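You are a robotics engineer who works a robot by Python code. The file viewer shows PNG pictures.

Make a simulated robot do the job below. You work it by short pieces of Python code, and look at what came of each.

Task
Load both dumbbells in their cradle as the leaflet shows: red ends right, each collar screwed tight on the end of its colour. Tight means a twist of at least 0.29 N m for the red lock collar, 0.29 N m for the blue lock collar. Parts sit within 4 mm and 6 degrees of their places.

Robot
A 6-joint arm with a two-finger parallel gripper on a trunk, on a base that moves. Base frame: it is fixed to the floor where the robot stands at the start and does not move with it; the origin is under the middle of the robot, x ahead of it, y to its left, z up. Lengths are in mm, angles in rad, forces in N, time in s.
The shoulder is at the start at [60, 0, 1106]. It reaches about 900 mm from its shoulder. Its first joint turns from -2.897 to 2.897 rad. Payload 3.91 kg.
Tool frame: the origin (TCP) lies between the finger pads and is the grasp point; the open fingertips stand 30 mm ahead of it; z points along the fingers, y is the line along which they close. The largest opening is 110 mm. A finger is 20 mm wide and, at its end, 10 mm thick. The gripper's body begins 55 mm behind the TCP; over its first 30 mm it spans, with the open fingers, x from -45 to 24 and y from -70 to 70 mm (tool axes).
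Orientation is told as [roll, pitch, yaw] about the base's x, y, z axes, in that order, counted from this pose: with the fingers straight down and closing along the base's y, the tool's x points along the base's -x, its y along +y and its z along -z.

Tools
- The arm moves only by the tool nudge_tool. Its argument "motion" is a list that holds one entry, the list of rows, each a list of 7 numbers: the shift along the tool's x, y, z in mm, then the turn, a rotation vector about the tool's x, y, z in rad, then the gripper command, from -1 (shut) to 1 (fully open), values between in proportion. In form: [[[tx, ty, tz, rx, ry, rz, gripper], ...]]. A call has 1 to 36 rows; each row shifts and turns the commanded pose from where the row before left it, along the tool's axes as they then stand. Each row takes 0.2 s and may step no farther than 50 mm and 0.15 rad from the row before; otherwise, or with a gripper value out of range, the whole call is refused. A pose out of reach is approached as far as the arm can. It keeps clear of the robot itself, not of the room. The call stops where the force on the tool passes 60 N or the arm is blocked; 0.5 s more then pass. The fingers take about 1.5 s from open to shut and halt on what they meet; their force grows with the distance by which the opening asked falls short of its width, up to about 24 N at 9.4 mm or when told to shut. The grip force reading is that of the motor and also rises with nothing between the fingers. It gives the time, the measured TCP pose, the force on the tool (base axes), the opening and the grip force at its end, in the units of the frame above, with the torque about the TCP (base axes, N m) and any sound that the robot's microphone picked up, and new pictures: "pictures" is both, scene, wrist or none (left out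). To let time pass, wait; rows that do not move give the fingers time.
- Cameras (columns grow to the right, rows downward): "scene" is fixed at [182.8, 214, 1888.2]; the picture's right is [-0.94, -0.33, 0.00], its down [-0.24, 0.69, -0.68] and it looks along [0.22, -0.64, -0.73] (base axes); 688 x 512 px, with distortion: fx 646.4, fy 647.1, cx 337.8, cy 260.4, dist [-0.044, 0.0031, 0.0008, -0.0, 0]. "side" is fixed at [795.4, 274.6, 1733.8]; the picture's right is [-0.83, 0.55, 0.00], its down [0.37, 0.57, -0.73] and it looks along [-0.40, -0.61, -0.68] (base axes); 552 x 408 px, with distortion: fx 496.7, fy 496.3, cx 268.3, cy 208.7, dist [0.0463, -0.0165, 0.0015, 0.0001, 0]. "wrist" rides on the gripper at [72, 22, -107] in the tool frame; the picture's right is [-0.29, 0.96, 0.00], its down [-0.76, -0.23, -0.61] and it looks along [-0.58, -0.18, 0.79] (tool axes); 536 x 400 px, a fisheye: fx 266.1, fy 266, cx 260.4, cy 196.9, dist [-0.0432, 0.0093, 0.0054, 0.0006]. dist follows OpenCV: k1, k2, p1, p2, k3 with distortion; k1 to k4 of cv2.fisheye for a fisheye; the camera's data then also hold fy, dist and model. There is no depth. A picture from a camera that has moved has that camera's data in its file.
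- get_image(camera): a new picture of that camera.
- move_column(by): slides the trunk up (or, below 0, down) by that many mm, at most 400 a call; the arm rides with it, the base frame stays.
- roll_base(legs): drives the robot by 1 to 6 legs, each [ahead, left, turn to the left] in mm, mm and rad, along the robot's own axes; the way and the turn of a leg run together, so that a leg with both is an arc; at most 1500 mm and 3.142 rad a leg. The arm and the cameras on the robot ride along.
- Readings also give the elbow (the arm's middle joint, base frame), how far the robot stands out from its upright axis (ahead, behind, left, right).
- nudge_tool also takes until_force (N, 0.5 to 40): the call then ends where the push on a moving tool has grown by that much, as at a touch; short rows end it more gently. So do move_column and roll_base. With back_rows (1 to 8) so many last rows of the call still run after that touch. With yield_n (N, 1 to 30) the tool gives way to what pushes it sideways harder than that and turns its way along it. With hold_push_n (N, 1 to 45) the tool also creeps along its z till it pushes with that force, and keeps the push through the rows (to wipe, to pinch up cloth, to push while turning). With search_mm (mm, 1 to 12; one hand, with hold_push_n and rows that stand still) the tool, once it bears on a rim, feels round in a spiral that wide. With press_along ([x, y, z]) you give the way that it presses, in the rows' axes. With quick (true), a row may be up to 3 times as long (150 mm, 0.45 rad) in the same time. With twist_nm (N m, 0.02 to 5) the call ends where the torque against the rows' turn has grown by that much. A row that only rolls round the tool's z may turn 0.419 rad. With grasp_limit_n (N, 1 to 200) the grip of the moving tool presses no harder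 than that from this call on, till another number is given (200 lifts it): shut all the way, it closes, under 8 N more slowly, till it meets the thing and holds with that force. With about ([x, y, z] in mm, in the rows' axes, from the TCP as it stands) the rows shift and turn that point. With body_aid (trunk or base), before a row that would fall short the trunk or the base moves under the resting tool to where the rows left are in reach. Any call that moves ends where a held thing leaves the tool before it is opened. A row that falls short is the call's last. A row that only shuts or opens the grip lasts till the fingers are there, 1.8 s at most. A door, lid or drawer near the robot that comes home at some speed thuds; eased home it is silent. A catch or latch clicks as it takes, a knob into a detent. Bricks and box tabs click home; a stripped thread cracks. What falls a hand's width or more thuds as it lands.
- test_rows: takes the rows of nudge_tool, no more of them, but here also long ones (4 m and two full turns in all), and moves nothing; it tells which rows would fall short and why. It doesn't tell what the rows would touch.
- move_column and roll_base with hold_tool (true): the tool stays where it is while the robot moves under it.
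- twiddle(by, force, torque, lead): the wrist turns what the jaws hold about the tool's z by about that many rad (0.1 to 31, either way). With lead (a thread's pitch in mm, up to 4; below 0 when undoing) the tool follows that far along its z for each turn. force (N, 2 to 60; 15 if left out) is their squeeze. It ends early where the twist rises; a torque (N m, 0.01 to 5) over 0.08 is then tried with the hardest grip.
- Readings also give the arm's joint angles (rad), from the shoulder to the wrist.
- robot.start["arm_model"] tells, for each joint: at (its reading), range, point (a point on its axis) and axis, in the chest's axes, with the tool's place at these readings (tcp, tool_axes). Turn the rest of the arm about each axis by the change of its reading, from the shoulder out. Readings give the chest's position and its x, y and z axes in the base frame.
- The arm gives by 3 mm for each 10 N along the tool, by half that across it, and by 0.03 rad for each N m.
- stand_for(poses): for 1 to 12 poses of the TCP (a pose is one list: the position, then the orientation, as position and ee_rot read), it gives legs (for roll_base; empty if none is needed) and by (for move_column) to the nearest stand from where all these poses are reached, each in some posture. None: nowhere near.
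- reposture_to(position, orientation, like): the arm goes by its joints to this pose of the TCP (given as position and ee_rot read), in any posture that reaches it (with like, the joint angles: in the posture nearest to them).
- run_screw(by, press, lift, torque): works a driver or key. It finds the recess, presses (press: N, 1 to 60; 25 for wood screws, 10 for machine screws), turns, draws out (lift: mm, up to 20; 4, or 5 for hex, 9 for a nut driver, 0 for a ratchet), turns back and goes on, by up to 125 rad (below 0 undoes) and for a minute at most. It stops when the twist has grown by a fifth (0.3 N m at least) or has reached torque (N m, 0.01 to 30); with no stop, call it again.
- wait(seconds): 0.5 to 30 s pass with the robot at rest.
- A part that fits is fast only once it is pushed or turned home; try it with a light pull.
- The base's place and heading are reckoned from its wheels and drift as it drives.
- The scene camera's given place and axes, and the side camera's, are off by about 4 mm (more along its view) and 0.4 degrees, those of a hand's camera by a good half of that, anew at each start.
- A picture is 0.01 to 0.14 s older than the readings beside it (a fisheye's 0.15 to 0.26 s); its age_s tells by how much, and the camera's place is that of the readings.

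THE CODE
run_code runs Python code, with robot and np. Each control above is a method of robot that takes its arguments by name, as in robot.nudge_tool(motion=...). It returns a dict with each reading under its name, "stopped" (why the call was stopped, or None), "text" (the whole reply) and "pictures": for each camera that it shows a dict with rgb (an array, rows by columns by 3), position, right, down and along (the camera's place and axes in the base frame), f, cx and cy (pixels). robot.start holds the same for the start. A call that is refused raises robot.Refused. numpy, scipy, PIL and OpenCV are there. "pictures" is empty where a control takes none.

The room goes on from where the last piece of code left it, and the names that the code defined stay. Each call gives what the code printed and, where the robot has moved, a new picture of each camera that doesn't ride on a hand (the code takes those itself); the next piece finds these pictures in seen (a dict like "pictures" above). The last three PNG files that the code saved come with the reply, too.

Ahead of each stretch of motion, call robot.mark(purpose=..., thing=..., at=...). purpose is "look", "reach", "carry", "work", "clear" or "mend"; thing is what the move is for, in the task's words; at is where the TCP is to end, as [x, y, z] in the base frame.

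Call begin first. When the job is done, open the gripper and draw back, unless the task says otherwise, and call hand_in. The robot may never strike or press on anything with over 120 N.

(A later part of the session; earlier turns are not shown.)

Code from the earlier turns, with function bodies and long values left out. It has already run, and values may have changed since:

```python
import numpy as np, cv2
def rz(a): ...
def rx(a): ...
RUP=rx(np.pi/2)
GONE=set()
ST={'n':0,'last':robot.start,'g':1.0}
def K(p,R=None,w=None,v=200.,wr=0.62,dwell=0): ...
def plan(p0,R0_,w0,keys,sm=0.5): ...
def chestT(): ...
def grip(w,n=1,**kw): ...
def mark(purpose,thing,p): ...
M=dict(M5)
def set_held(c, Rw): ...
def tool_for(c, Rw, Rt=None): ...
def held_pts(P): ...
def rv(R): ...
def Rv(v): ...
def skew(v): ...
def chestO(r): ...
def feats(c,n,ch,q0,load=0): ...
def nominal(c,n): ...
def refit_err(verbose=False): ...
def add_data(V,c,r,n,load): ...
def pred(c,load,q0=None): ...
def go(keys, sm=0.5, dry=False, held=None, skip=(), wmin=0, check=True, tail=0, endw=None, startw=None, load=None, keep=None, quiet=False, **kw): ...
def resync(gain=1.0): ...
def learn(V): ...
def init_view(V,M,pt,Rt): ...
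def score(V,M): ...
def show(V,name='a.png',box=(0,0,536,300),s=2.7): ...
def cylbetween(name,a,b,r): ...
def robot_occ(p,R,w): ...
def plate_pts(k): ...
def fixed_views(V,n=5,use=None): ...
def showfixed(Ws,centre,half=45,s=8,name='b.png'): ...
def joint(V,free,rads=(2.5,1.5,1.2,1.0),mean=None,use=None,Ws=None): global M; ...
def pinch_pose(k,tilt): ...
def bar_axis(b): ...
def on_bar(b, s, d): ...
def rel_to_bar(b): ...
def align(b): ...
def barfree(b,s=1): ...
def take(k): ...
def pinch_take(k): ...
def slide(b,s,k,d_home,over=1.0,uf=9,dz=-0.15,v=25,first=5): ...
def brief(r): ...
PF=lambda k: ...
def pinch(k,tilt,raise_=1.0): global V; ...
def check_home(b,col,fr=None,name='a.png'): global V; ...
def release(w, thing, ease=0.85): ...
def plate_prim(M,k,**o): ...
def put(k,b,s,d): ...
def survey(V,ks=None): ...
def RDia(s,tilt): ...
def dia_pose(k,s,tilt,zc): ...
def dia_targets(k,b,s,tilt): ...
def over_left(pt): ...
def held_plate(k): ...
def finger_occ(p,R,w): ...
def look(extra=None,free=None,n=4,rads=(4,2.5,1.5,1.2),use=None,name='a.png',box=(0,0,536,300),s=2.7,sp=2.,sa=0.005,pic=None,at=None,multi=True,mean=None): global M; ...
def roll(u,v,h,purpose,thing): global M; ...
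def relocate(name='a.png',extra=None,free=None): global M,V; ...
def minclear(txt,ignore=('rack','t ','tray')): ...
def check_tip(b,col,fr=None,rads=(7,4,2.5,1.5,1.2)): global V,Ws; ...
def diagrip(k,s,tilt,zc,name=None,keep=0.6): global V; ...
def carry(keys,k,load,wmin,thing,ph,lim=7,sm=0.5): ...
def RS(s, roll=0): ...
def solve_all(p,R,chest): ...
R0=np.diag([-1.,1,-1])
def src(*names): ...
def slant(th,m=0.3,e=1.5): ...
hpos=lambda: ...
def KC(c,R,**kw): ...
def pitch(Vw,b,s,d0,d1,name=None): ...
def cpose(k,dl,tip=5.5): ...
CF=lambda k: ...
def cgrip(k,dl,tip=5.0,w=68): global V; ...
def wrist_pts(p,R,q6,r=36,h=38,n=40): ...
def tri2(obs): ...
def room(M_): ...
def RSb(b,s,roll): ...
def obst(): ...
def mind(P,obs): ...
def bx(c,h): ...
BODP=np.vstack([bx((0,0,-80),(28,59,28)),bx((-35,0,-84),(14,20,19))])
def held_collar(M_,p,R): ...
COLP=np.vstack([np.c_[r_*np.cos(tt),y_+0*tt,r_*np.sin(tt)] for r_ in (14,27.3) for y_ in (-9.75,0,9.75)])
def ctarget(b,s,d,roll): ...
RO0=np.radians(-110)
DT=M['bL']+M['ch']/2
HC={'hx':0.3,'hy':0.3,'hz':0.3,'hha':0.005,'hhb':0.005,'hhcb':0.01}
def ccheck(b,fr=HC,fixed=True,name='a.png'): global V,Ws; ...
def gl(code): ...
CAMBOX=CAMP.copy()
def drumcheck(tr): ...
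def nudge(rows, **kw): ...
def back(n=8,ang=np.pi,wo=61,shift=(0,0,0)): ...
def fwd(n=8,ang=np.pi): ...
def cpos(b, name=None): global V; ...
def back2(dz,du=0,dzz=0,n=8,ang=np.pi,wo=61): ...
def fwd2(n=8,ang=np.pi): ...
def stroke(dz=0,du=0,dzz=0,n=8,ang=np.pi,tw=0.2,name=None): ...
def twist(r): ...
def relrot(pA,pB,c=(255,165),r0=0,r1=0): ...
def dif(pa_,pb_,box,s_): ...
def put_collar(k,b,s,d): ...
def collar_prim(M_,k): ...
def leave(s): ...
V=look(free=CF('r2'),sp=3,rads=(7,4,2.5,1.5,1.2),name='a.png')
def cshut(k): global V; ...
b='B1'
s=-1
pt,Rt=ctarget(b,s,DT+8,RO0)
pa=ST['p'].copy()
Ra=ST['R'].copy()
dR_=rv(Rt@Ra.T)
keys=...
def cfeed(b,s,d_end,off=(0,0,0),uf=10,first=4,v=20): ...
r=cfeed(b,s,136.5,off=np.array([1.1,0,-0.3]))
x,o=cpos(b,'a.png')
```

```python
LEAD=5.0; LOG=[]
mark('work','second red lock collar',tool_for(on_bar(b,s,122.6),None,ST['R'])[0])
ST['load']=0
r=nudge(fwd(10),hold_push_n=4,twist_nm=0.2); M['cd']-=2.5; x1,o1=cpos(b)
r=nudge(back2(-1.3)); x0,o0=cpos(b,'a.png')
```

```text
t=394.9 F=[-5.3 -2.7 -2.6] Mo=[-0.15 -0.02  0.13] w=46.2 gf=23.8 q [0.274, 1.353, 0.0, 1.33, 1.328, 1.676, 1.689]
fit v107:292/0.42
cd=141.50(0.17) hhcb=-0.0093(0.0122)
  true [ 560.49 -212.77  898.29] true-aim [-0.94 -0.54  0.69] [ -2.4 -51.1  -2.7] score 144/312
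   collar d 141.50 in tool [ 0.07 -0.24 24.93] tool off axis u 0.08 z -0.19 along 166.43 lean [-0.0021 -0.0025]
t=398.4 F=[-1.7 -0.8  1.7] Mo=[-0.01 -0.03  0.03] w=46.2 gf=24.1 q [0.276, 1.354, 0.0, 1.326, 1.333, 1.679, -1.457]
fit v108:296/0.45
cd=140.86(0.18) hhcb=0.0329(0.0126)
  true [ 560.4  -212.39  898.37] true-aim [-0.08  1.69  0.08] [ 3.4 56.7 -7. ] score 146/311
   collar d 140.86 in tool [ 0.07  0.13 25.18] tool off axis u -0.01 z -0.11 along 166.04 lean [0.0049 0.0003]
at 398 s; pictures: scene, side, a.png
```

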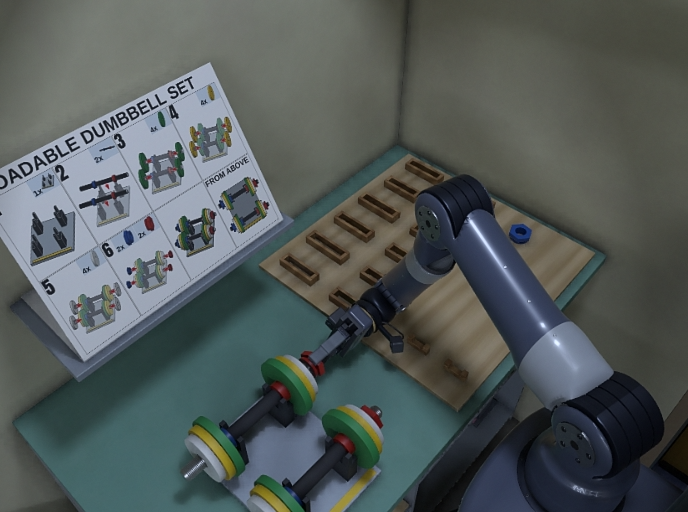

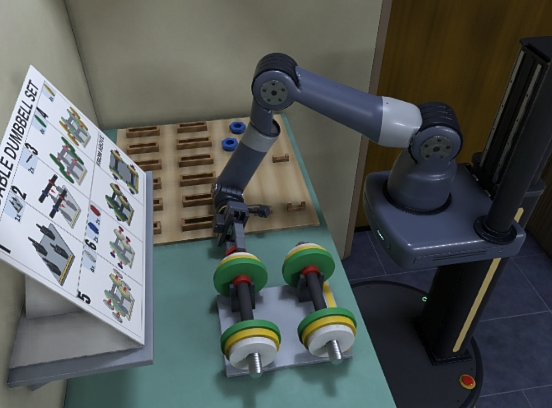

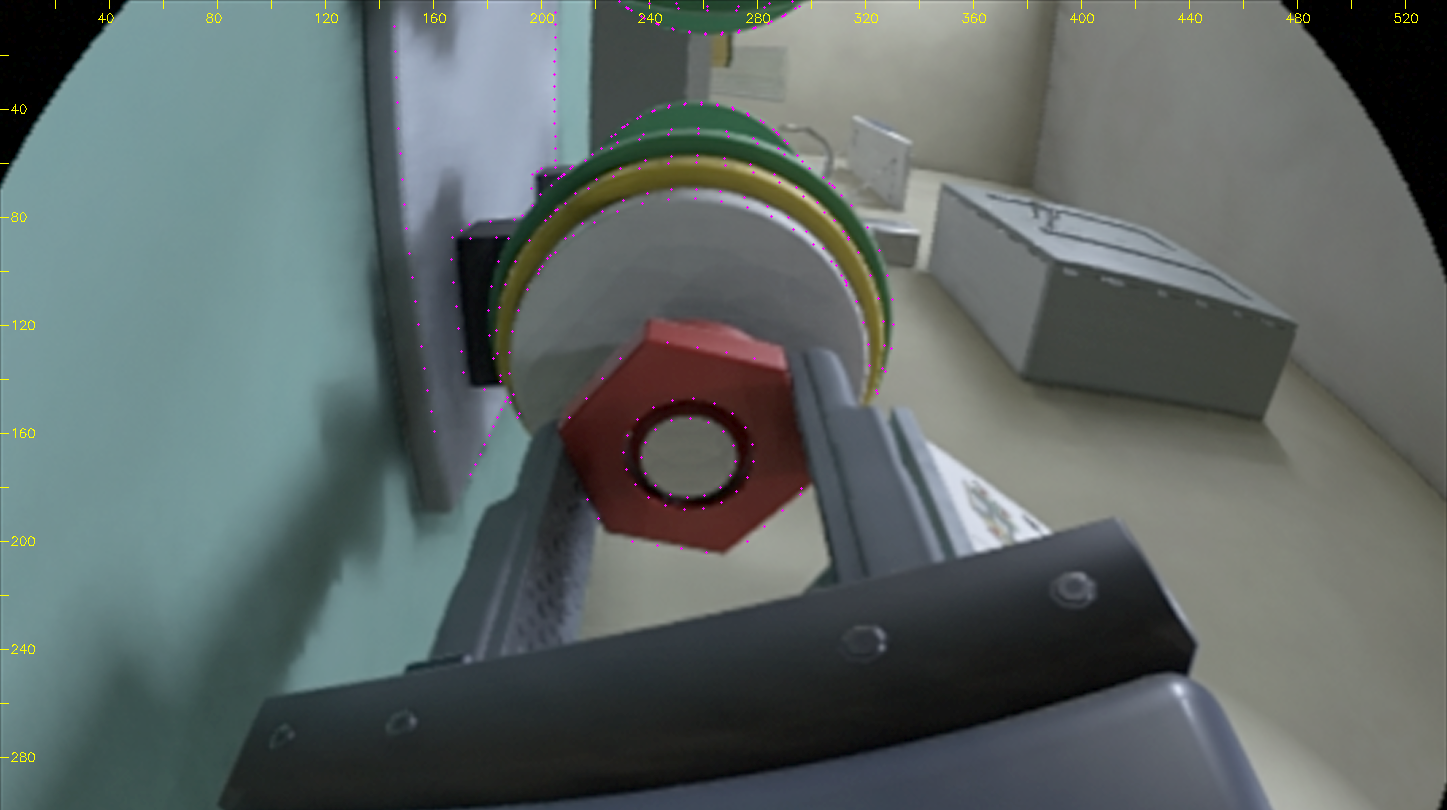

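```python
def screw_fast(nmax,dstop=126.6,zt=26.5):
    # starts gripped at the first roll; ends gripped at the last roll
    for i in range(nmax):
        d0=M['cd']; r=nudge(fwd2(8),twist_nm=0.2); M['cd']=d0-LEAD/2; x1,o1=cpos(b); LOG.append((d0,M['cd'],x1[2],abs(o1[1])))
        if r['stopped'] or i==nmax-1 or r['grip_width']>47.5: break
        r=nudge(back2(float(np.clip(x1[2]-zt,-1,1))*0.4)); x0,o0=cpos(b)
        if r['stopped'] or abs(r['grip_width']-46.3)>1.2 or np.linalg.norm(r['force'])>10 or M['cd']<dstop: break
    return r
r=screw_fast(7); print(np.round(LOG,2)); show(V)
```

```text
t=400.5 F=[-2.9  0.7  1.3] Mo=[-0.12 -0.06  0.26] w=46.2 gf=24.8 q [0.271, 1.356, 0.0, 1.323, 1.33, 1.681, 1.689]
fit v109:298/0.38
cd=138.73(0.18) hhcb=-0.0026(0.0134)
  true [ 561.01 -211.03  898.56] true-aim [ 0.58 -1.14  0.18] [  0.7 -29.7  11. ] score 147/314
   collar d 138.73 in tool [-0.44 -0.06 25.95] tool off axis u 0.59 z 0.07 along 164.68 lean [-0.0062  0.0012]
t=403.9 F=[-3.3  0.3  1.3] Mo=[ 0.08  0.   -0.03] w=46.2 gf=24.1 q [0.272, 1.356, 0.0, 1.328, 1.339, 1.679, -1.454]
fit v110:289/0.42
cd=137.35(0.17) hhcb=-0.0026(0.0138)
  true [ 560.33 -210.04  898.34] true-aim [-0.68  1.21 -0.21] [  0.5  30.8 -10.9] score 144/312
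   collar d 137.35 in tool [-1.000e-02  1.100e-01  2.635e+01] tool off axis u -0.10 z -0.14 along 163.70 lean [0.0048 0.0014]
t=406.0 F=[-4.2  0.5  1.4] Mo=[ 0.06 -0.06  0.01] w=46.2 gf=23.8 q [0.267, 1.354, 0.0, 1.33, 1.339, 1.676, 1.689]
fit v111:291/0.39
cd=135.91(0.18) hhcb=-0.0146(0.0122)
  true [ 561.3  -209.01  898.45] true-aim [ 0.93 -1.47  0.1 ] [  0.4 -33.5   3.2] score 143/310
   collar d 135.91 in tool [-0.84 -0.3  26.75] tool off axis u 0.85 z -0.04 along 162.66 lean [0.0015 0.0022]
t=410.2 F=[-1.6  2.6  1.2] Mo=[ 0.   -0.03 -0.02] w=46.2 gf=23.9 q [0.267, 1.356, 0.0, 1.33, 1.342, 1.677, -1.457]
fit v112:286/0.44
cd=134.86(0.17) hhcb=-0.0074(0.0138)
  true [ 560.64 -207.07  898.43] true-aim [-0.66  1.84 -0.02] [ 1.7 36.2 -2.7] score 142/302
   collar d 134.86 in tool [ 0.29  0.06 25.87] tool off axis u 0.18 z -0.05 along 160.73 lean [0.0043 0.0035]
t=412.3 F=[-2.9  0.6  0.8] Mo=[-0.09 -0.06  0.24] w=46.2 gf=23.4 q [0.26, 1.354, 0.0, 1.328, 1.339, 1.676, 1.686]
fit v113:286/0.38
cd=133.77(0.20) hhcb=-0.0168(0.0131)
  true [ 561.08 -205.94  898.41] true-aim [ 0.4  -1.36 -0.04] [ -1.8 -42.4   9.3] score 138/304
   collar d 133.77 in tool [-0.43 -0.2  25.82] tool off axis u 0.60 z -0.08 along 159.59 lean [-0.0051  0.002 ]
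t=415.7 F=[-0.7 -1.4 -0.2] Mo=[ 0.13 -0.03 -0.01] w=46.2 gf=24.0 q [0.262, 1.354, 0.0, 1.333, 1.349, 1.674, -1.457]
fit v114:281/0.40
cd=135.01(0.22) hhcb=-0.0128(0.0109)
  true [ 560.63 -204.72  898.23] true-aim [-0.44  1.49 -0.18] [  3.2  45.3 -10.4] score 142/298
   collar d 135.01 in tool [ 0.21  0.23 23.36] tool off axis u 0.15 z -0.26 along 158.38 lean [0.0055 0.0048]
t=418.0 F=[-3.   0.2  2.5] Mo=[-0.01 -0.02  0.06] w=46.2 gf=23.4 q [0.257, 1.354, 0.0, 1.333, 1.346, 1.672, 1.686]
fit v115:284/0.37
cd=130.79(0.19) hhcb=-0.0160(0.0123)
  true [ 561.07 -203.78  898.38] true-aim [ 0.4  -1.56  0.14] [ -0.3 -17.9   5.2] score 144/313
   collar d 130.79 in tool [-0.55 -0.18 26.64] tool off axis u 0.57 z -0.11 along 157.43 lean [0.0002 0.0047]
t=421.4 F=[-1.  -1.3  3.2] Mo=[ 0.12 -0.03  0.03] w=46.2 gf=24.3 q [0.258, 1.354, 0.0, 1.335, 1.353, 1.67, -1.459]
fit v116:277/0.35
cd=132.46(0.20) hhcb=-0.0132(0.0108)
  true [ 560.63 -203.11  898.28] true-aim [-0.44  0.62 -0.1 ] [-0.1 17.4 -5.8] score 151/297
   collar d 132.46 in tool [ 0.23  0.19 24.3 ] tool off axis u 0.13 z -0.21 along 156.76 lean [0.0061 0.0044]
t=423.5 F=[-1.3 -3.1  0.9] Mo=[ 0.07 -0.04  0.18] w=46.2 gf=24.0 q [0.253, 1.353, 0.0, 1.337, 1.351, 1.669, 1.684]
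fit v117:291/0.41
cd=129.91(0.21) hhcb=-0.0389(0.0131)
  true [ 561.02 -202.37  898.41] true-aim [ 0.35 -1.76  0.11] [ -0.7 -44.4   6. ] score 141/310
   collar d 129.91 in tool [-0.49 -0.16 26.12] tool off axis u 0.52 z -0.09 along 156.02 lean [-0.0001  0.0043]
t=427.9 F=[ 1.5 -0.5  4.1] Mo=[0.11 0.   0.03] w=46.2 gf=24.0 q [0.253, 1.353, 0.0, 1.337, 1.354, 1.669, -1.461]
fit v118:288/0.33
cd=130.26(0.19) hhcb=-0.0127(0.0107)
  true [ 560.83 -200.94  898.4 ] true-aim [-0.19  1.59 -0.01] [-2.6 29.5 -4.7] score 153/309
   collar d 130.26 in tool [ 0.38  0.2  24.33] tool off axis u 0.32 z -0.09 along 154.59 lean [0.0047 0.0013]
t=429.8 F=[-4.8 -1.6  1.3] Mo=[-0.16 -0.06  0.21] w=46.2 gf=23.2 q [0.246, 1.353, 0.0, 1.333, 1.349, 1.667, 1.686]
fit v119:284/0.39
cd=125.49(0.16) hhcb=-0.0097(0.0123)
  true [ 560.85 -199.28  898.41] true-aim [-0.02 -0.85 -0.  ] [ -1.1 -60.9  10.6] score 144/307
   collar d 125.49 in tool [-0.11 -0.12 27.45] tool off axis u 0.31 z -0.09 along 152.94 lean [-0.006   0.0008]
t=434.2 F=[-0.6 -1.4  2.2] Mo=[-0.01 -0.01  0.05] w=46.2 gf=24.1 q [0.246, 1.353, 0.0, 1.337, 1.354, 1.667, -1.459]
fit v120:288/0.38
cd=127.81(0.19) hhcb=-0.0122(0.0109)
  true [ 560.16 -198.69  898.28] true-aim [-0.69  0.22 -0.13] [-1.2 60.8 -7.8] score 149/306
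   collar d 127.81 in tool [-0.4   0.11 24.54] tool off axis u -0.38 z -0.22 along 152.35 lean [ 0.0019 -0.0009]
t=436.5 F=[-1.5 -1.3  0.1] Mo=[ 0.02 -0.01 -0.14] w=46.2 gf=24.4 q [0.243, 1.351, 0.0, 1.34, 1.36, 1.663, 1.677]
fit v121:285/0.35
cd=123.11(0.16) hhcb=-0.0070(0.0128)
  true [ 561.25 -196.86  898.69] true-aim [ 1.06 -0.67  0.41] [ 3.4 -3.1 -2.3] score 147/304
   collar d 123.11 in tool [-0.85 -0.04 27.39] tool off axis u 0.69 z 0.19 along 150.51 lean [0.0042 0.0026]
[[140.86 138.73  25.95 164.68]
 [137.35 135.91  26.75 162.66]
 [134.86 133.77  25.82 159.59]
 [135.01 130.79  26.64 157.43]
 [132.46 129.91  26.12 156.02]
 [130.26 125.49  27.45 152.94]
 [127.81 123.11  27.39 150.51]]
at 436 s; pictures: scene, side, a.png
```

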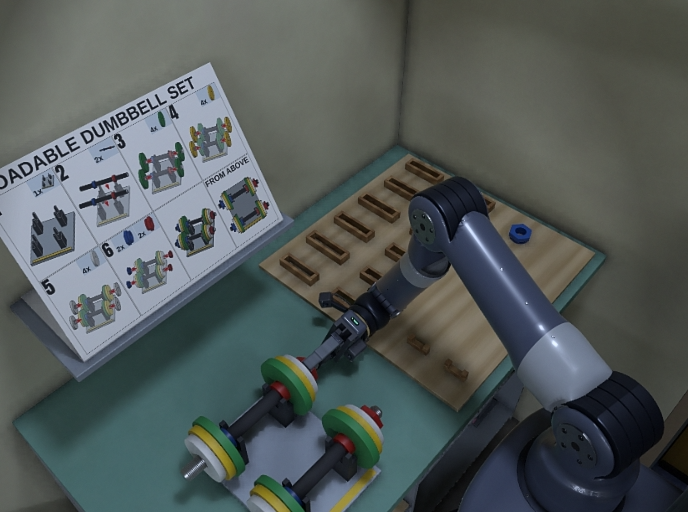

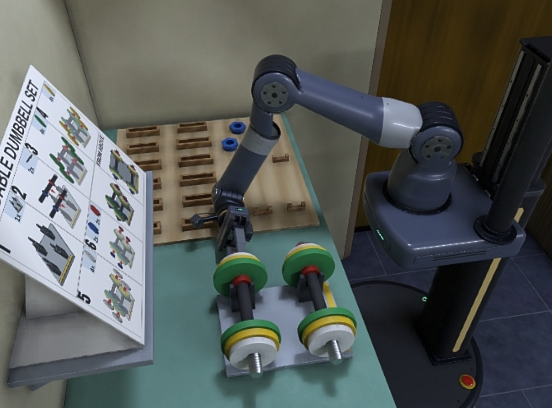

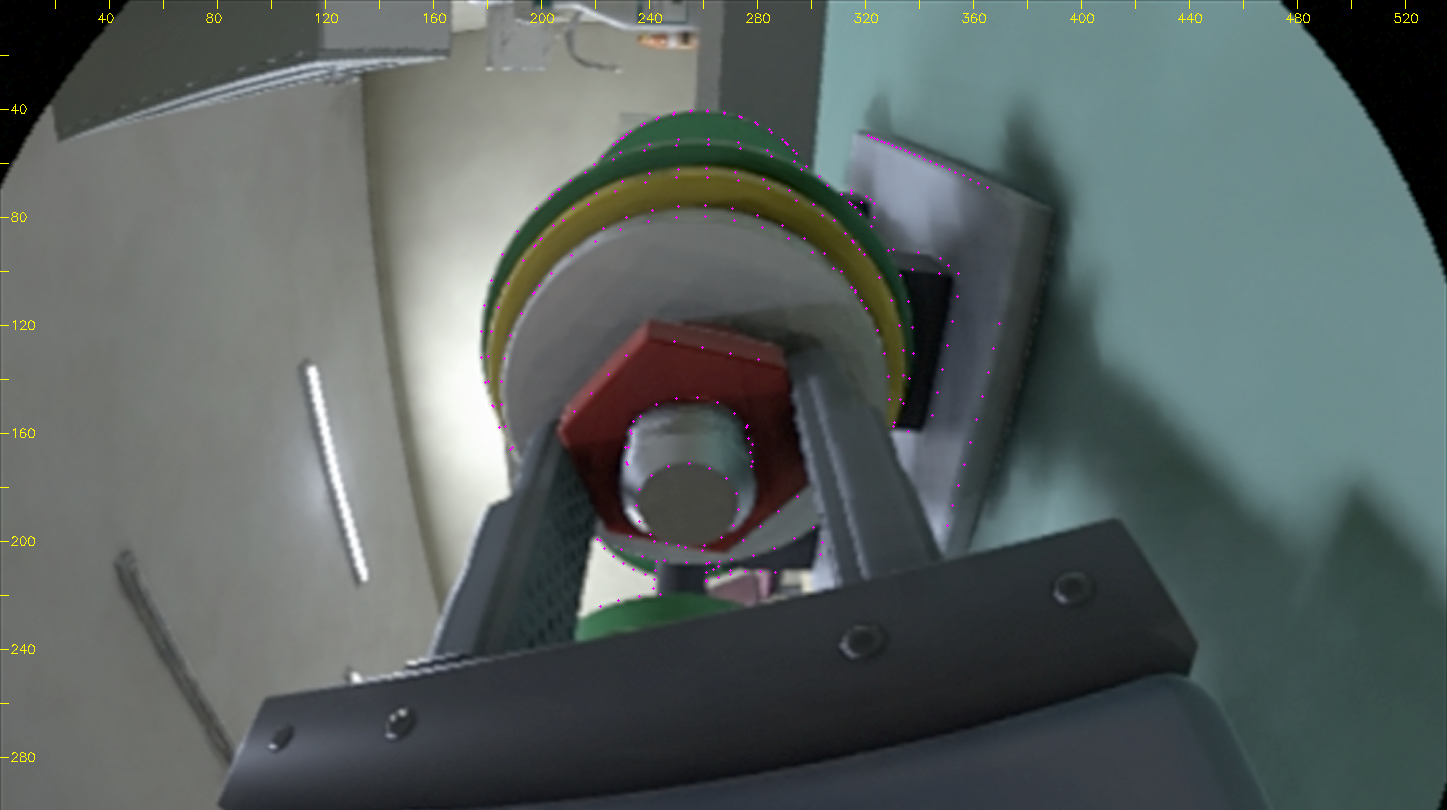

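```python
def tighten(tw=0.5,n=34,st=0.06):
    qb=ST['last']['joint angles'][6]; t0=twist(ST['last'])
    r=nudge([[0,0,st*0.4,0,0,st,-1]]*n,twist_nm=tw)
    print('turned',round(r['joint angles'][6]-qb,3),'twist before',round(t0,2),'now',round(twist(r),2)); return r
r=nudge(back2(0,n=6,ang=2*np.pi/3)); x0,o0=cpos(b)
r=tighten()
x,o=cpos(b,'a.png')
```

```text
t=439.6 F=[2.8 0.8 1.8] Mo=[0.18 0.   0.  ] w=46.2 gf=23.6 q [0.243, 1.354, 0.0, 1.339, 1.363, 1.663, -0.419]
fit v122:488/0.43
cd=123.24(0.16) hhcb=-0.0090(0.0117)
  true [ 560.04 -197.75  899.16] true-aim [-1.21 -0.89  0.47] [-3.1 10.6 -5.5] score 245/501
   collar d 123.24 in tool [-0.59 -0.33 28.17] tool off axis u -0.51 z 0.66 along 151.41 lean [ 0.0098 -0.0007]
t=440.9 F=[-1.4  0.3  1.8] Mo=[-0.07 -0.15  0.04] w=46.2 gf=24.1 q [0.243, 1.353, 0.0, 1.339, 1.36, 1.662, -0.264]
  >> stopped in row 5: the torque grew by the amount asked; the commanded pose is now the measured one
turned 0.155 twist before -0.01 now 0.15
fit v123:558/0.38
cd=123.81(0.17) hhcb=-0.0211(0.0118)
  true [ 560.23 -197.96  899.54] true-aim [-0.95 -1.15  1.17] [-3.5 11.3 -5.8] score 302/577
   collar d 123.81 in tool [-0.79 -0.54 27.81] tool off axis u -0.32 z 1.05 along 151.62 lean [ 0.0076 -0.0033]
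at 441 s; pictures: scene, side, a.png
```

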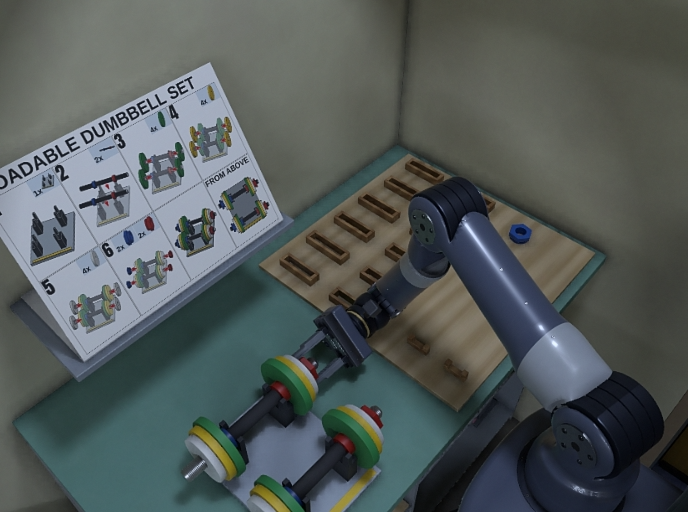

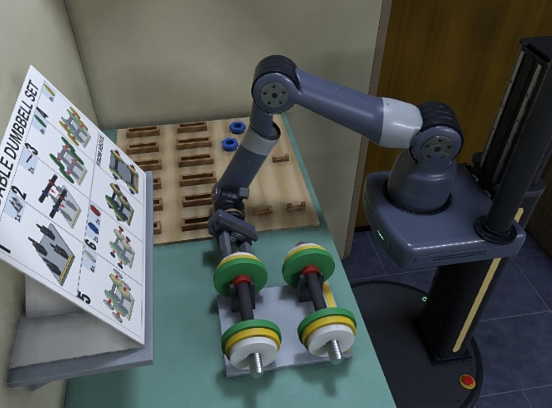

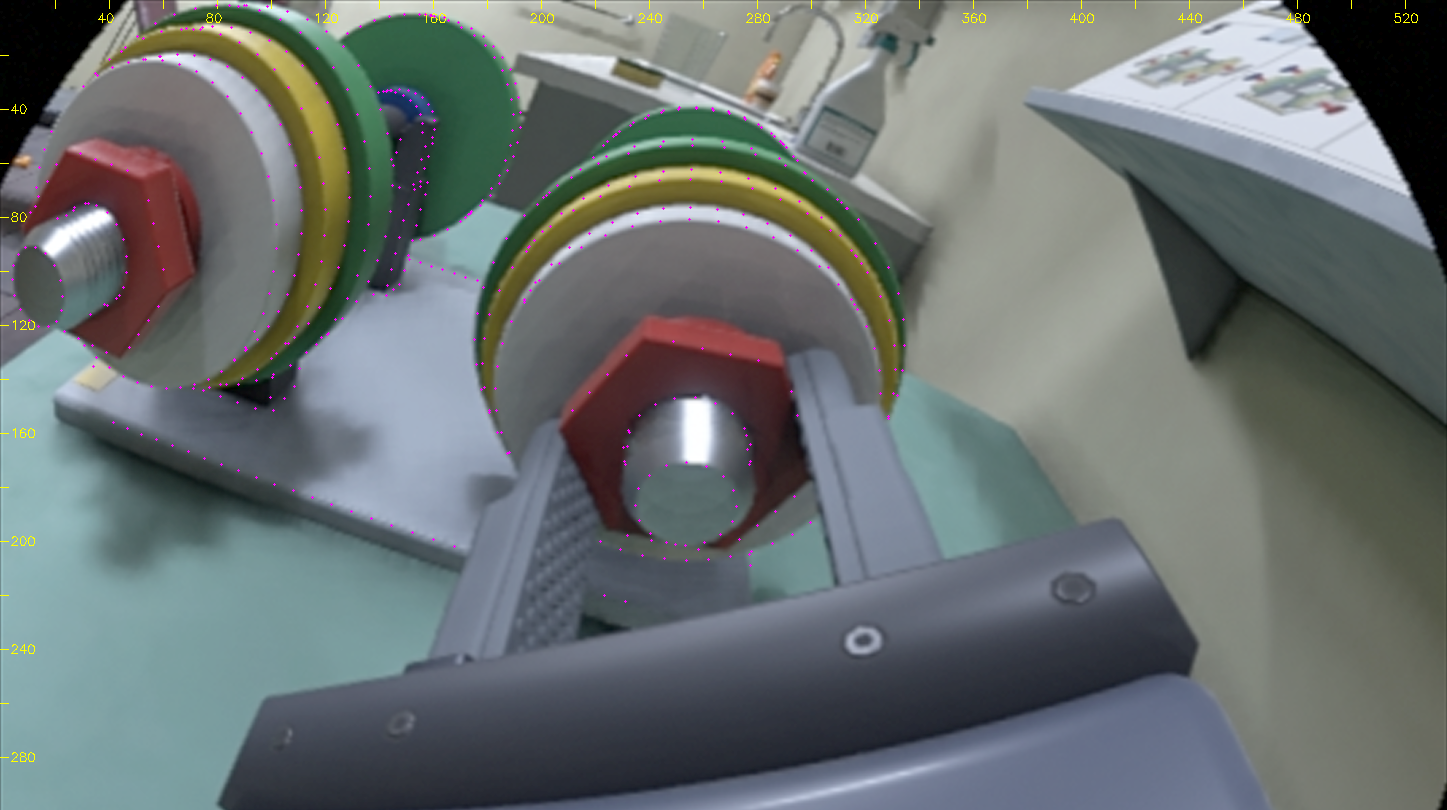

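```python
r=tighten(0.45,n=6,st=0.02)
x,o=cpos(b); put_collar('r2','B1',-1,122.8)
print(M['b1a'],M['b2a'])
ch=chestT()
for kk in ('b1','b2'):
    for j in range(-3,3):
        dl=M[kk+'a']+j*np.pi/3; tg,Rg=cpose(kk,dl); S_=[q for q in solve_all(tg,Rg,ch) if q[4]>0 and abs(q[3])<1]
        print(kk,round(dl,2),[q.round(2) for q in S_],mind(np.vstack([CAMBOX,BODP])@Rg.T+tg,obst()))
```

```text
t=442.5 F=[-2.5 -2.9  2.7] Mo=[-0.03 -0.07  0.06] w=46.2 gf=24.3 q [0.241, 1.353, 0.0, 1.337, 1.361, 1.662, -0.199]
  >> stopped in row 6: the torque grew by the amount asked; the commanded pose is now the measured one
turned 0.065 twist before 0.15 now 0.07
fit v124:577/0.41
cd=123.83(0.17) hhcb=-0.0123(0.0123)
  true [ 560.47 -197.64  899.51] true-aim [-1.42 -0.88  1.  ] [-2.9  8.7 -5.5] score 300/593
   collar d 123.83 in tool [-0.64 -0.7  27.47] tool off axis u -0.08 z 1.01 along 151.30 lean [ 0.0092 -0.0029]
0.6477876091479474 -0.1654315563334378
b1 -2.49 [array([ 0.8 ,  1.18,  0.95, -0.01,  1.01,  1.71])] b1 68.0 rack 68.9 supp 71.8
b1 -1.45 [array([ 0.8 ,  1.18,  0.95, -0.01,  1.01,  0.66])] b1 68.0 rack 68.9 b2 74.4
b1 -0.4 [array([ 0.8 ,  1.18,  0.95, -0.01,  1.01, -0.39])] b1 68.0 b2 68.7 rack 69.6
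b1 0.65 [array([ 0.8 ,  1.18,  0.95, -0.01,  1.01, -1.44])] b1 68.0 rack 68.9 supp 71.8
b1 1.69 [array([ 0.8 ,  1.18,  0.95, -0.01,  1.01, -2.48])] b1 68.0 rack 68.9 b2 74.4
b1 2.74 [array([ 0.8 ,  1.18,  0.95, -0.01,  1.01,  2.75])] b1 68.0 b2 68.7 rack 69.6
b2 -3.31 [array([ 0.94,  1.3 ,  0.68, -0.01,  1.15,  2.38])] wallR 32.2 b2 68.0 b1 68.5
b2 -2.26 [array([ 0.94,  1.3 ,  0.68, -0.01,  1.15,  1.33])] wallR 35.9 b2 68.0 b1 77.1
b2 -1.21 [array([ 0.94,  1.3 ,  0.68, -0.01,  1.15,  0.28])] wallR 42.2 b2 68.0 b1 69.9
b2 -0.17 [array([ 0.94,  1.3 ,  0.68, -0.01,  1.15, -0.76])] wallR 32.2 b2 68.0 b1 68.5
b2 0.88 [array([ 0.94,  1.3 ,  0.68, -0.01,  1.15, -1.81])] wallR 20.4 b2 68.0 b1 77.1
b2 1.93 [array([ 0.94,  1.3 ,  0.68, -0.01,  1.15, -2.86])] wallR -14.0 b2 68.0 b1 69.9
at 442 s; pictures: scene, side
```

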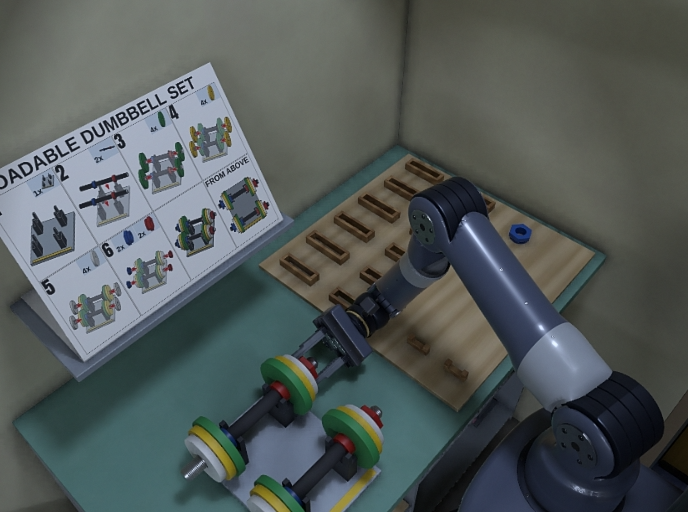

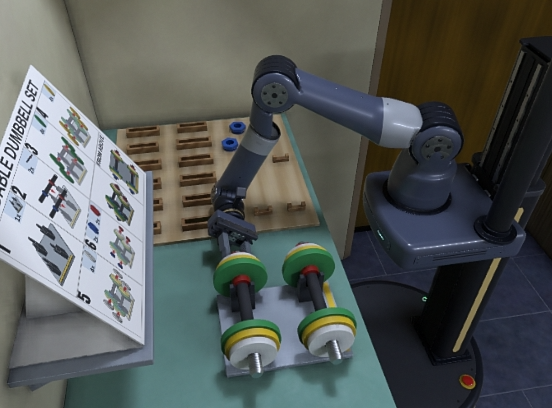

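```python
b0v=-280.8
for v0 in (100,150,200,250):
    ch2=(ch[0]+[0,v0-b0v,0],ch[1])
    for bb in ('B2','B1'):
        out=[]
        for d in (200,150):
            S_=[q for q in solve_all(on_bar(bb,1,d),RSb(bb,1,0),ch2) if q[4]>0]; out.append([q.round(2) for q in S_])
        print(v0,bb,out)
k='b2'; dl=M['b2a']; tg,Rg=cpose(k,dl); hv=tg+[0,0,48]
pa=ST['p'].copy(); Ra=ST['R'].copy(); dR_=rv(Rg@Ra.T); print(np.linalg.norm(dR_))
mk=lambda: leave(-1)+[K(pa+[0,-62,60],Rv(0.08*dR_)@Ra,v=160),K((525,-520,985),Rv(0.62*dR_)@Ra,w=68,v=225,wr=0.7),K(hv+[4,48,36],Rg,v=220,wr=0.7),K(hv+[0,2,0],v=90)]
keys=mk(); ST['w']=66.
go(keys,dry=True); print(drumcheck(plan(ST['p'],ST['R'],66,keys,0.5))); ST['w']=0
```

```text
100 B2 [[array([-0.71,  1.31,  1.55, -0.88,  1.76, -0.22])], [array([-0.61,  1.3 ,  1.66, -0.96,  1.69, -0.16])]]
100 B1 [[array([-0.52,  1.44,  1.07, -1.13,  1.88, -0.57])], [array([-0.43,  1.41,  1.17, -1.19,  1.81, -0.53])]]
150 B2 [[array([-0.61,  1.3 ,  1.65, -0.96,  1.69, -0.16])], [array([-0.49,  1.29,  1.74, -1.08,  1.63, -0.11])]]
150 B1 [[array([-0.43,  1.41,  1.17, -1.19,  1.81, -0.53])], [array([-0.34,  1.38,  1.25, -1.26,  1.75, -0.49])]]
200 B2 [[array([-0.49,  1.29,  1.74, -1.08,  1.63, -0.11])], [array([-0.35,  1.29,  1.8 , -1.21,  1.6 , -0.05])]]
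200 B1 [[array([-0.34,  1.38,  1.25, -1.26,  1.75, -0.49])], [array([-0.24,  1.36,  1.31, -1.34,  1.69, -0.46])]]
250 B2 [[array([-0.35,  1.29,  1.8 , -1.21,  1.6 , -0.05])], [array([-0.21,  1.29,  1.84, -1.36,  1.58, -0.01])]]
250 B1 [[array([-0.24,  1.36,  1.31, -1.34,  1.69, -0.46])], [array([-0.14,  1.35,  1.35, -1.43,  1.64, -0.44])]]
1.7126006264086944
22 rows; fing/r2 3.9@1 fing/r2b 9.7@0 fing/W4 11.3@0 fing/B1e 12.9@3 fing/B1t 13.9@3 body/rack 20.6@0 fing/Y3 24.1@0
   ikerr 0.0 qmin [ 0.26  0.98  0.7  -0.01  1.19 -0.76] qmax [ 0.94  1.35  1.35  1.36  1.69 -0.12] maxstep 0.13 arm:{'tray': 31, 'rack': 16, 'table': 39, 'supp': 39, 'wallR': 52}
   every row is in reach
drum rack 27.2 tray 29.9 table 37.9 | hand table 25.4 tray 25.7 wallR 34.2
at 442 s; pictures: scene, side
```

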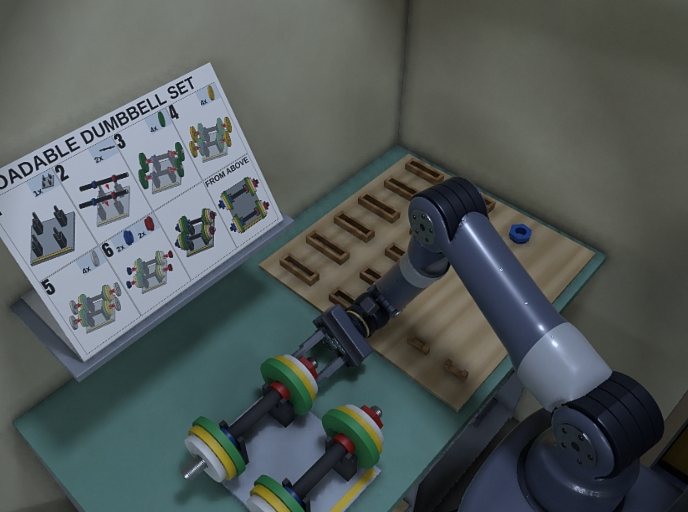

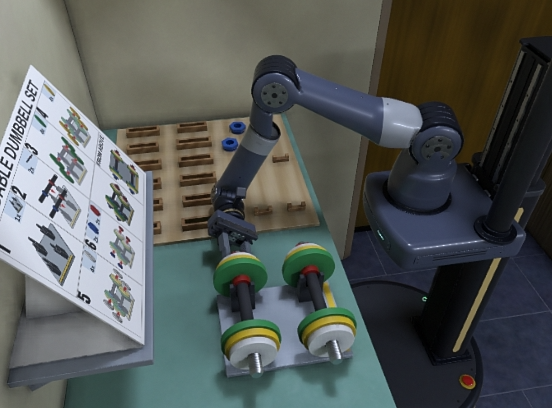

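```python
release(66,'second red lock collar')
keys=mk()
mark('reach','first blue lock collar',tg)
r=go(keys,check=False); assert not r['stopped']
V=look(free=CF('b2'),sp=3,rads=(7,4,2.5,1.5,1.2),name='b.png'); learn(V)
x=cgrip('b2',M['b2a'])
assert abs(x[0])<2 and abs(x[1])<4 and 22<x[2]<28
cshut('b2')
```

```text
t=443.0 F=[-0.6 -0.3  0.5] Mo=[ 0.02  0.01 -0.02] w=66.3 gf=0.1 q [0.241, 1.354, 0.0, 1.335, 1.363, 1.663, -0.201]
t=448.2 F=[0.2 0.6 0.3] Mo=[-0.03  0.01  0.01] w=67.2 gf=0.2 q [0.922, 1.215, 0.0, 0.71, -0.01, 1.218, -0.745]
  aim [ 483.5 -800.9  907.7] read-cmd [ 1.9 -0.2  0.4] [ 4.1 -1.3 -0.7]
fit v125:256/0.18
b2u=483.63(0.12) b2v=-803.27(0.10) b2a=-0.1799(0.0107)
  true [ 485.64 -802.26  907.91] true-aim [ 2.1  -1.31  0.19] [ 2.3 -1.6 -0.4] score 195/268
t=449.7 F=[ 0.5  0.2 -0.2] Mo=[ 0.04 -0.02 -0.01] w=67.2 gf=0.0 q [0.922, 1.292, 0.0, 0.705, -0.019, 1.145, -0.735]
  aim [ 483.6 -803.3  859.2] read-cmd [0.4 1.2 0.7] [1.6 5.6 5.4]
fit v126:203/0.21
b2u=483.66(0.12) b2v=-803.43(0.10) b2a=-0.1825(0.0098)
  true [ 483.49 -802.25  861.7 ] true-aim [-0.13  1.02  2.47] [-2.8  4.4  5.2] score 144/217
collar in tool [-0.47 -1.04 27.73]
t=451.0 F=[ 0.1 -0.1  0.5] Mo=[ 0.01 -0.05 -0.03] w=46.0 gf=23.9 q [0.922, 1.29, 0.0, 0.709, -0.021, 1.143, -0.731]
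fit v127:185/0.19
b2u=483.72(0.13) b2v=-803.43(0.12) b2a=-0.1770(0.0113)
  true [ 483.97 -803.04  860.21] true-aim [ 0.47 -0.79 -1.48] [-2.   1.9  0.8] score 136/199
in hand [ 0.03 -0.27 26.24]
at 451 s; pictures: scene, side, b.png, a.png
```

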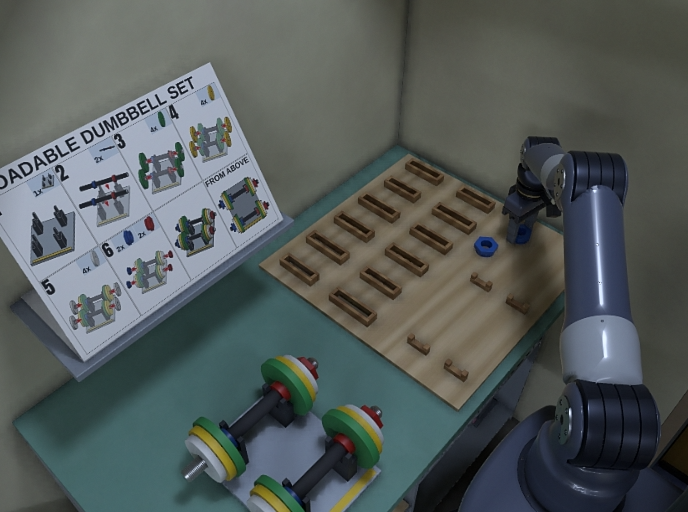

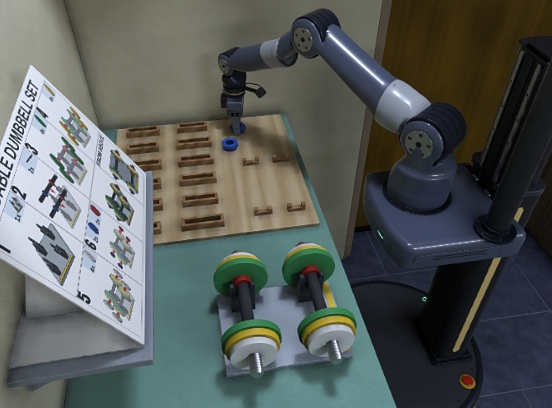

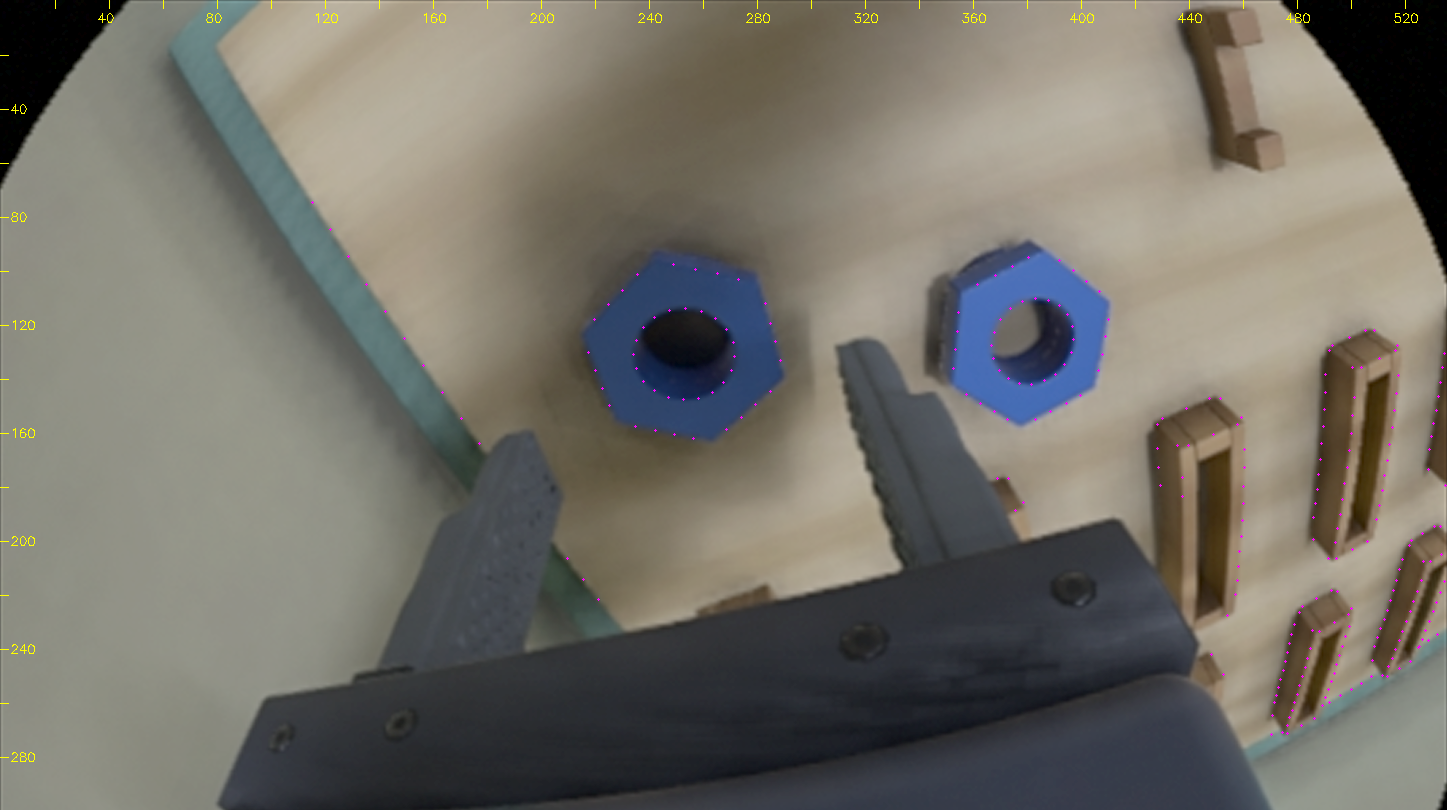

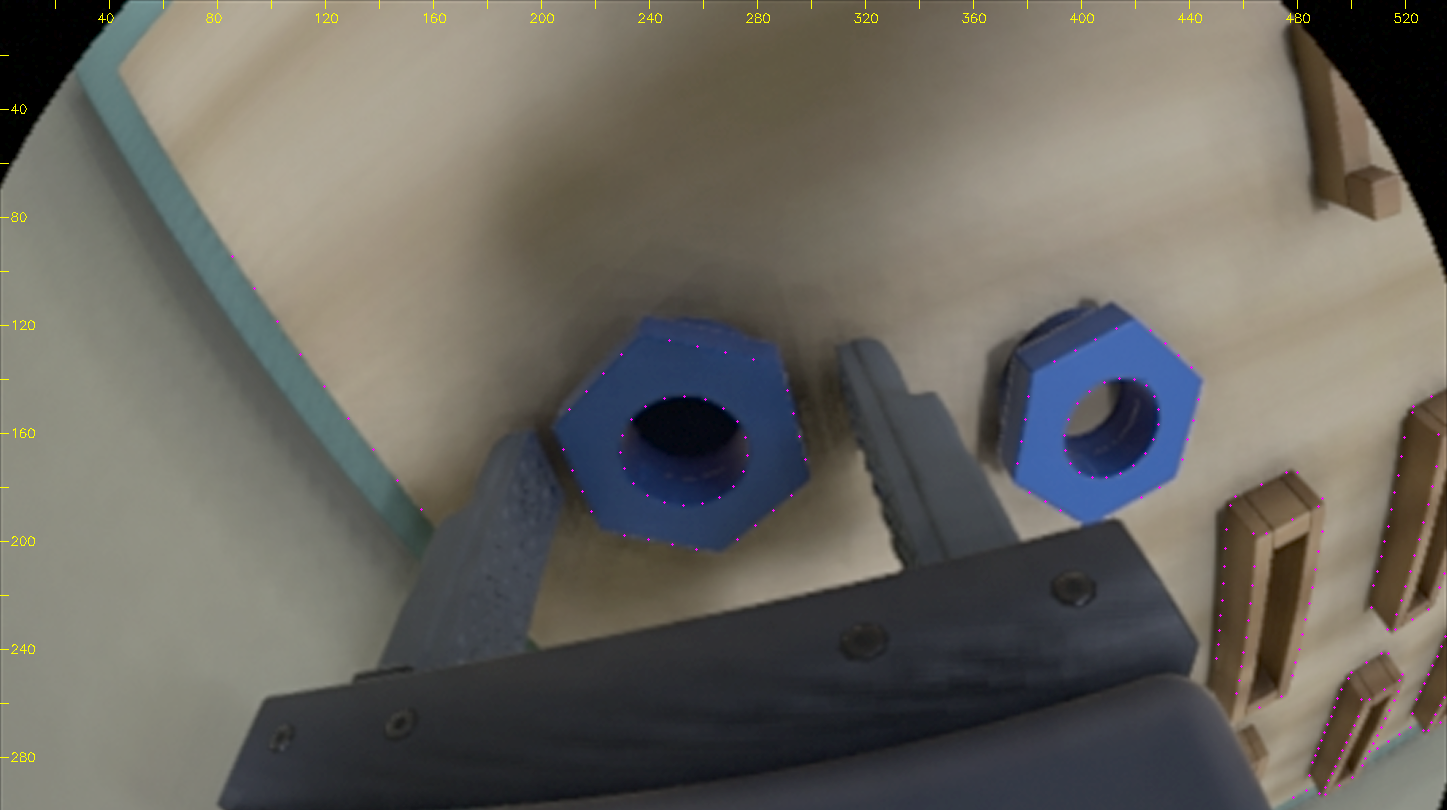

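```python
RTl=lambda tilt,dl: rx(-tilt)@rz(dl)@R0
print(np.abs(RTl(np.pi/2,np.pi+np.radians(20))-RS(1,RO0)).max())
b='B2'; s=1
pa=ST['p'].copy(); dl0=M['b2a']
keys=[K(pa+[0,6,42],v=90),K(pa+[-12,90,100],RTl(0.05,dl0+0.45),v=180,wr=0.7),K((455,-530,1010),RTl(0.5,1.55),v=180,wr=0.7),K((430,-275,1045),RTl(1.15,2.95),v=180,wr=0.7)]
go(keys,sm=0.6,dry=True,held=held_pts(COLP),wmin=47,load=1.5)
print(drumcheck(plan(ST['p'],ST['R'],ST['w'],keys,0.6)))
Rv_=RTl(1.15,2.95); P_=np.vstack([np.vstack([CAMBOX,BODP,held_pts(COLP)])@Rv_.T+[430,v_,1045] for v_ in range(-275,170,15)]); print('during roll',mind(P_,obst()))
```

```text
6.123233995736766e-17
30 rows; fing/tray 8.9@0 fing/table 16.9@0 fing/b1 31.3@2 held/tray 33.6@3 held/b1 35.7@3 body/wallR 36.2@0 fing/b1b 38.1@1
   ikerr 0.0 qmin [-0.55  0.5   0.69 -0.89  0.79 -1.93] qmax [ 0.94  1.29  1.86 -0.02  1.55 -0.75] maxstep 0.12 arm:{'wallR': 51}
   every row is in reach
drum wallR 48.6 G2 129.3 Y4 138.9 | hand wallR 32.7 b1 71.7 Y4 75.6
during roll G3 50.1 G2 50.2 Y2 56.2
at 451 s; pictures: scene, side
```

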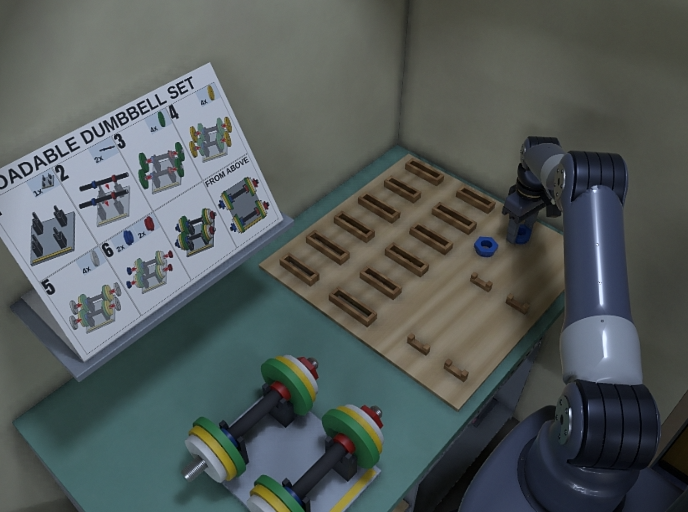

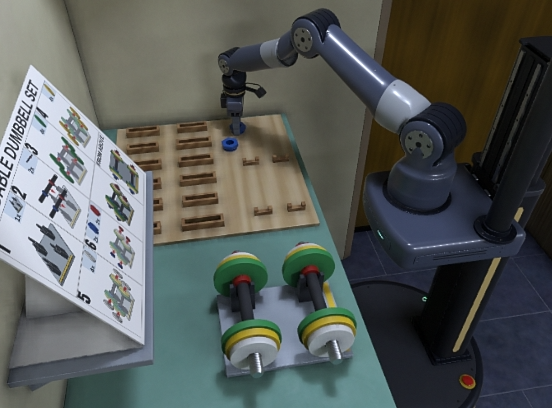

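```python
pt,Rt=ctarget(b,s,DT+8,RO0)
mark('carry','first blue lock collar',pt)
r=go(keys,sm=0.6,check=False,load=1.5); assert not r['stopped']
r=roll(44,140,0,'carry','first blue lock collar'); assert not r['stopped']
relocate(extra=held_collar,free=HC)
```

```text
t=457.5 F=[-0.1 -0.3 -1.1] Mo=[ 0.03 -0.02  0.01] w=46.0 gf=23.9 q [-0.552, 0.672, 0.0, 1.817, -0.897, 1.548, -1.932]
  aim [ 430. -275. 1045.] read-cmd [-0.1  1.6  0. ] [-5.   2.6  0.9]
leg [-3.98500e+00  4.20835e+02 -4.00000e-03]
t=460.1 F=[-0.2  0.2 -0.3] Mo=[ 0.01 -0.01  0.02] w=46.0 gf=24.1 q [-0.55, 0.644, 0.0, 1.857, -0.897, 1.531, -1.913]
odo [100.2, 115.7, -0.391] base [ 45.5 137.5   0. ] chest [  49.2  141.1 1111.4] [0.0038, -0.001, 1.0]
fit v128:727/0.33
hx=0.09(0.13) hy=-0.19(0.08) hz=26.01(0.20) hha=0.0029(0.0040) hhb=0.0005(0.0043) hhcb=0.0008(0.0071)
  true [ 431.54  153.06 1047.11] true-aim [4.63 3.29 2.78] [  2.3  10.9 -10. ] score 428/742
  pred-true [-0.07 -0.04 -0.8 ]
at 461 s; pictures: scene, side, a.png
```

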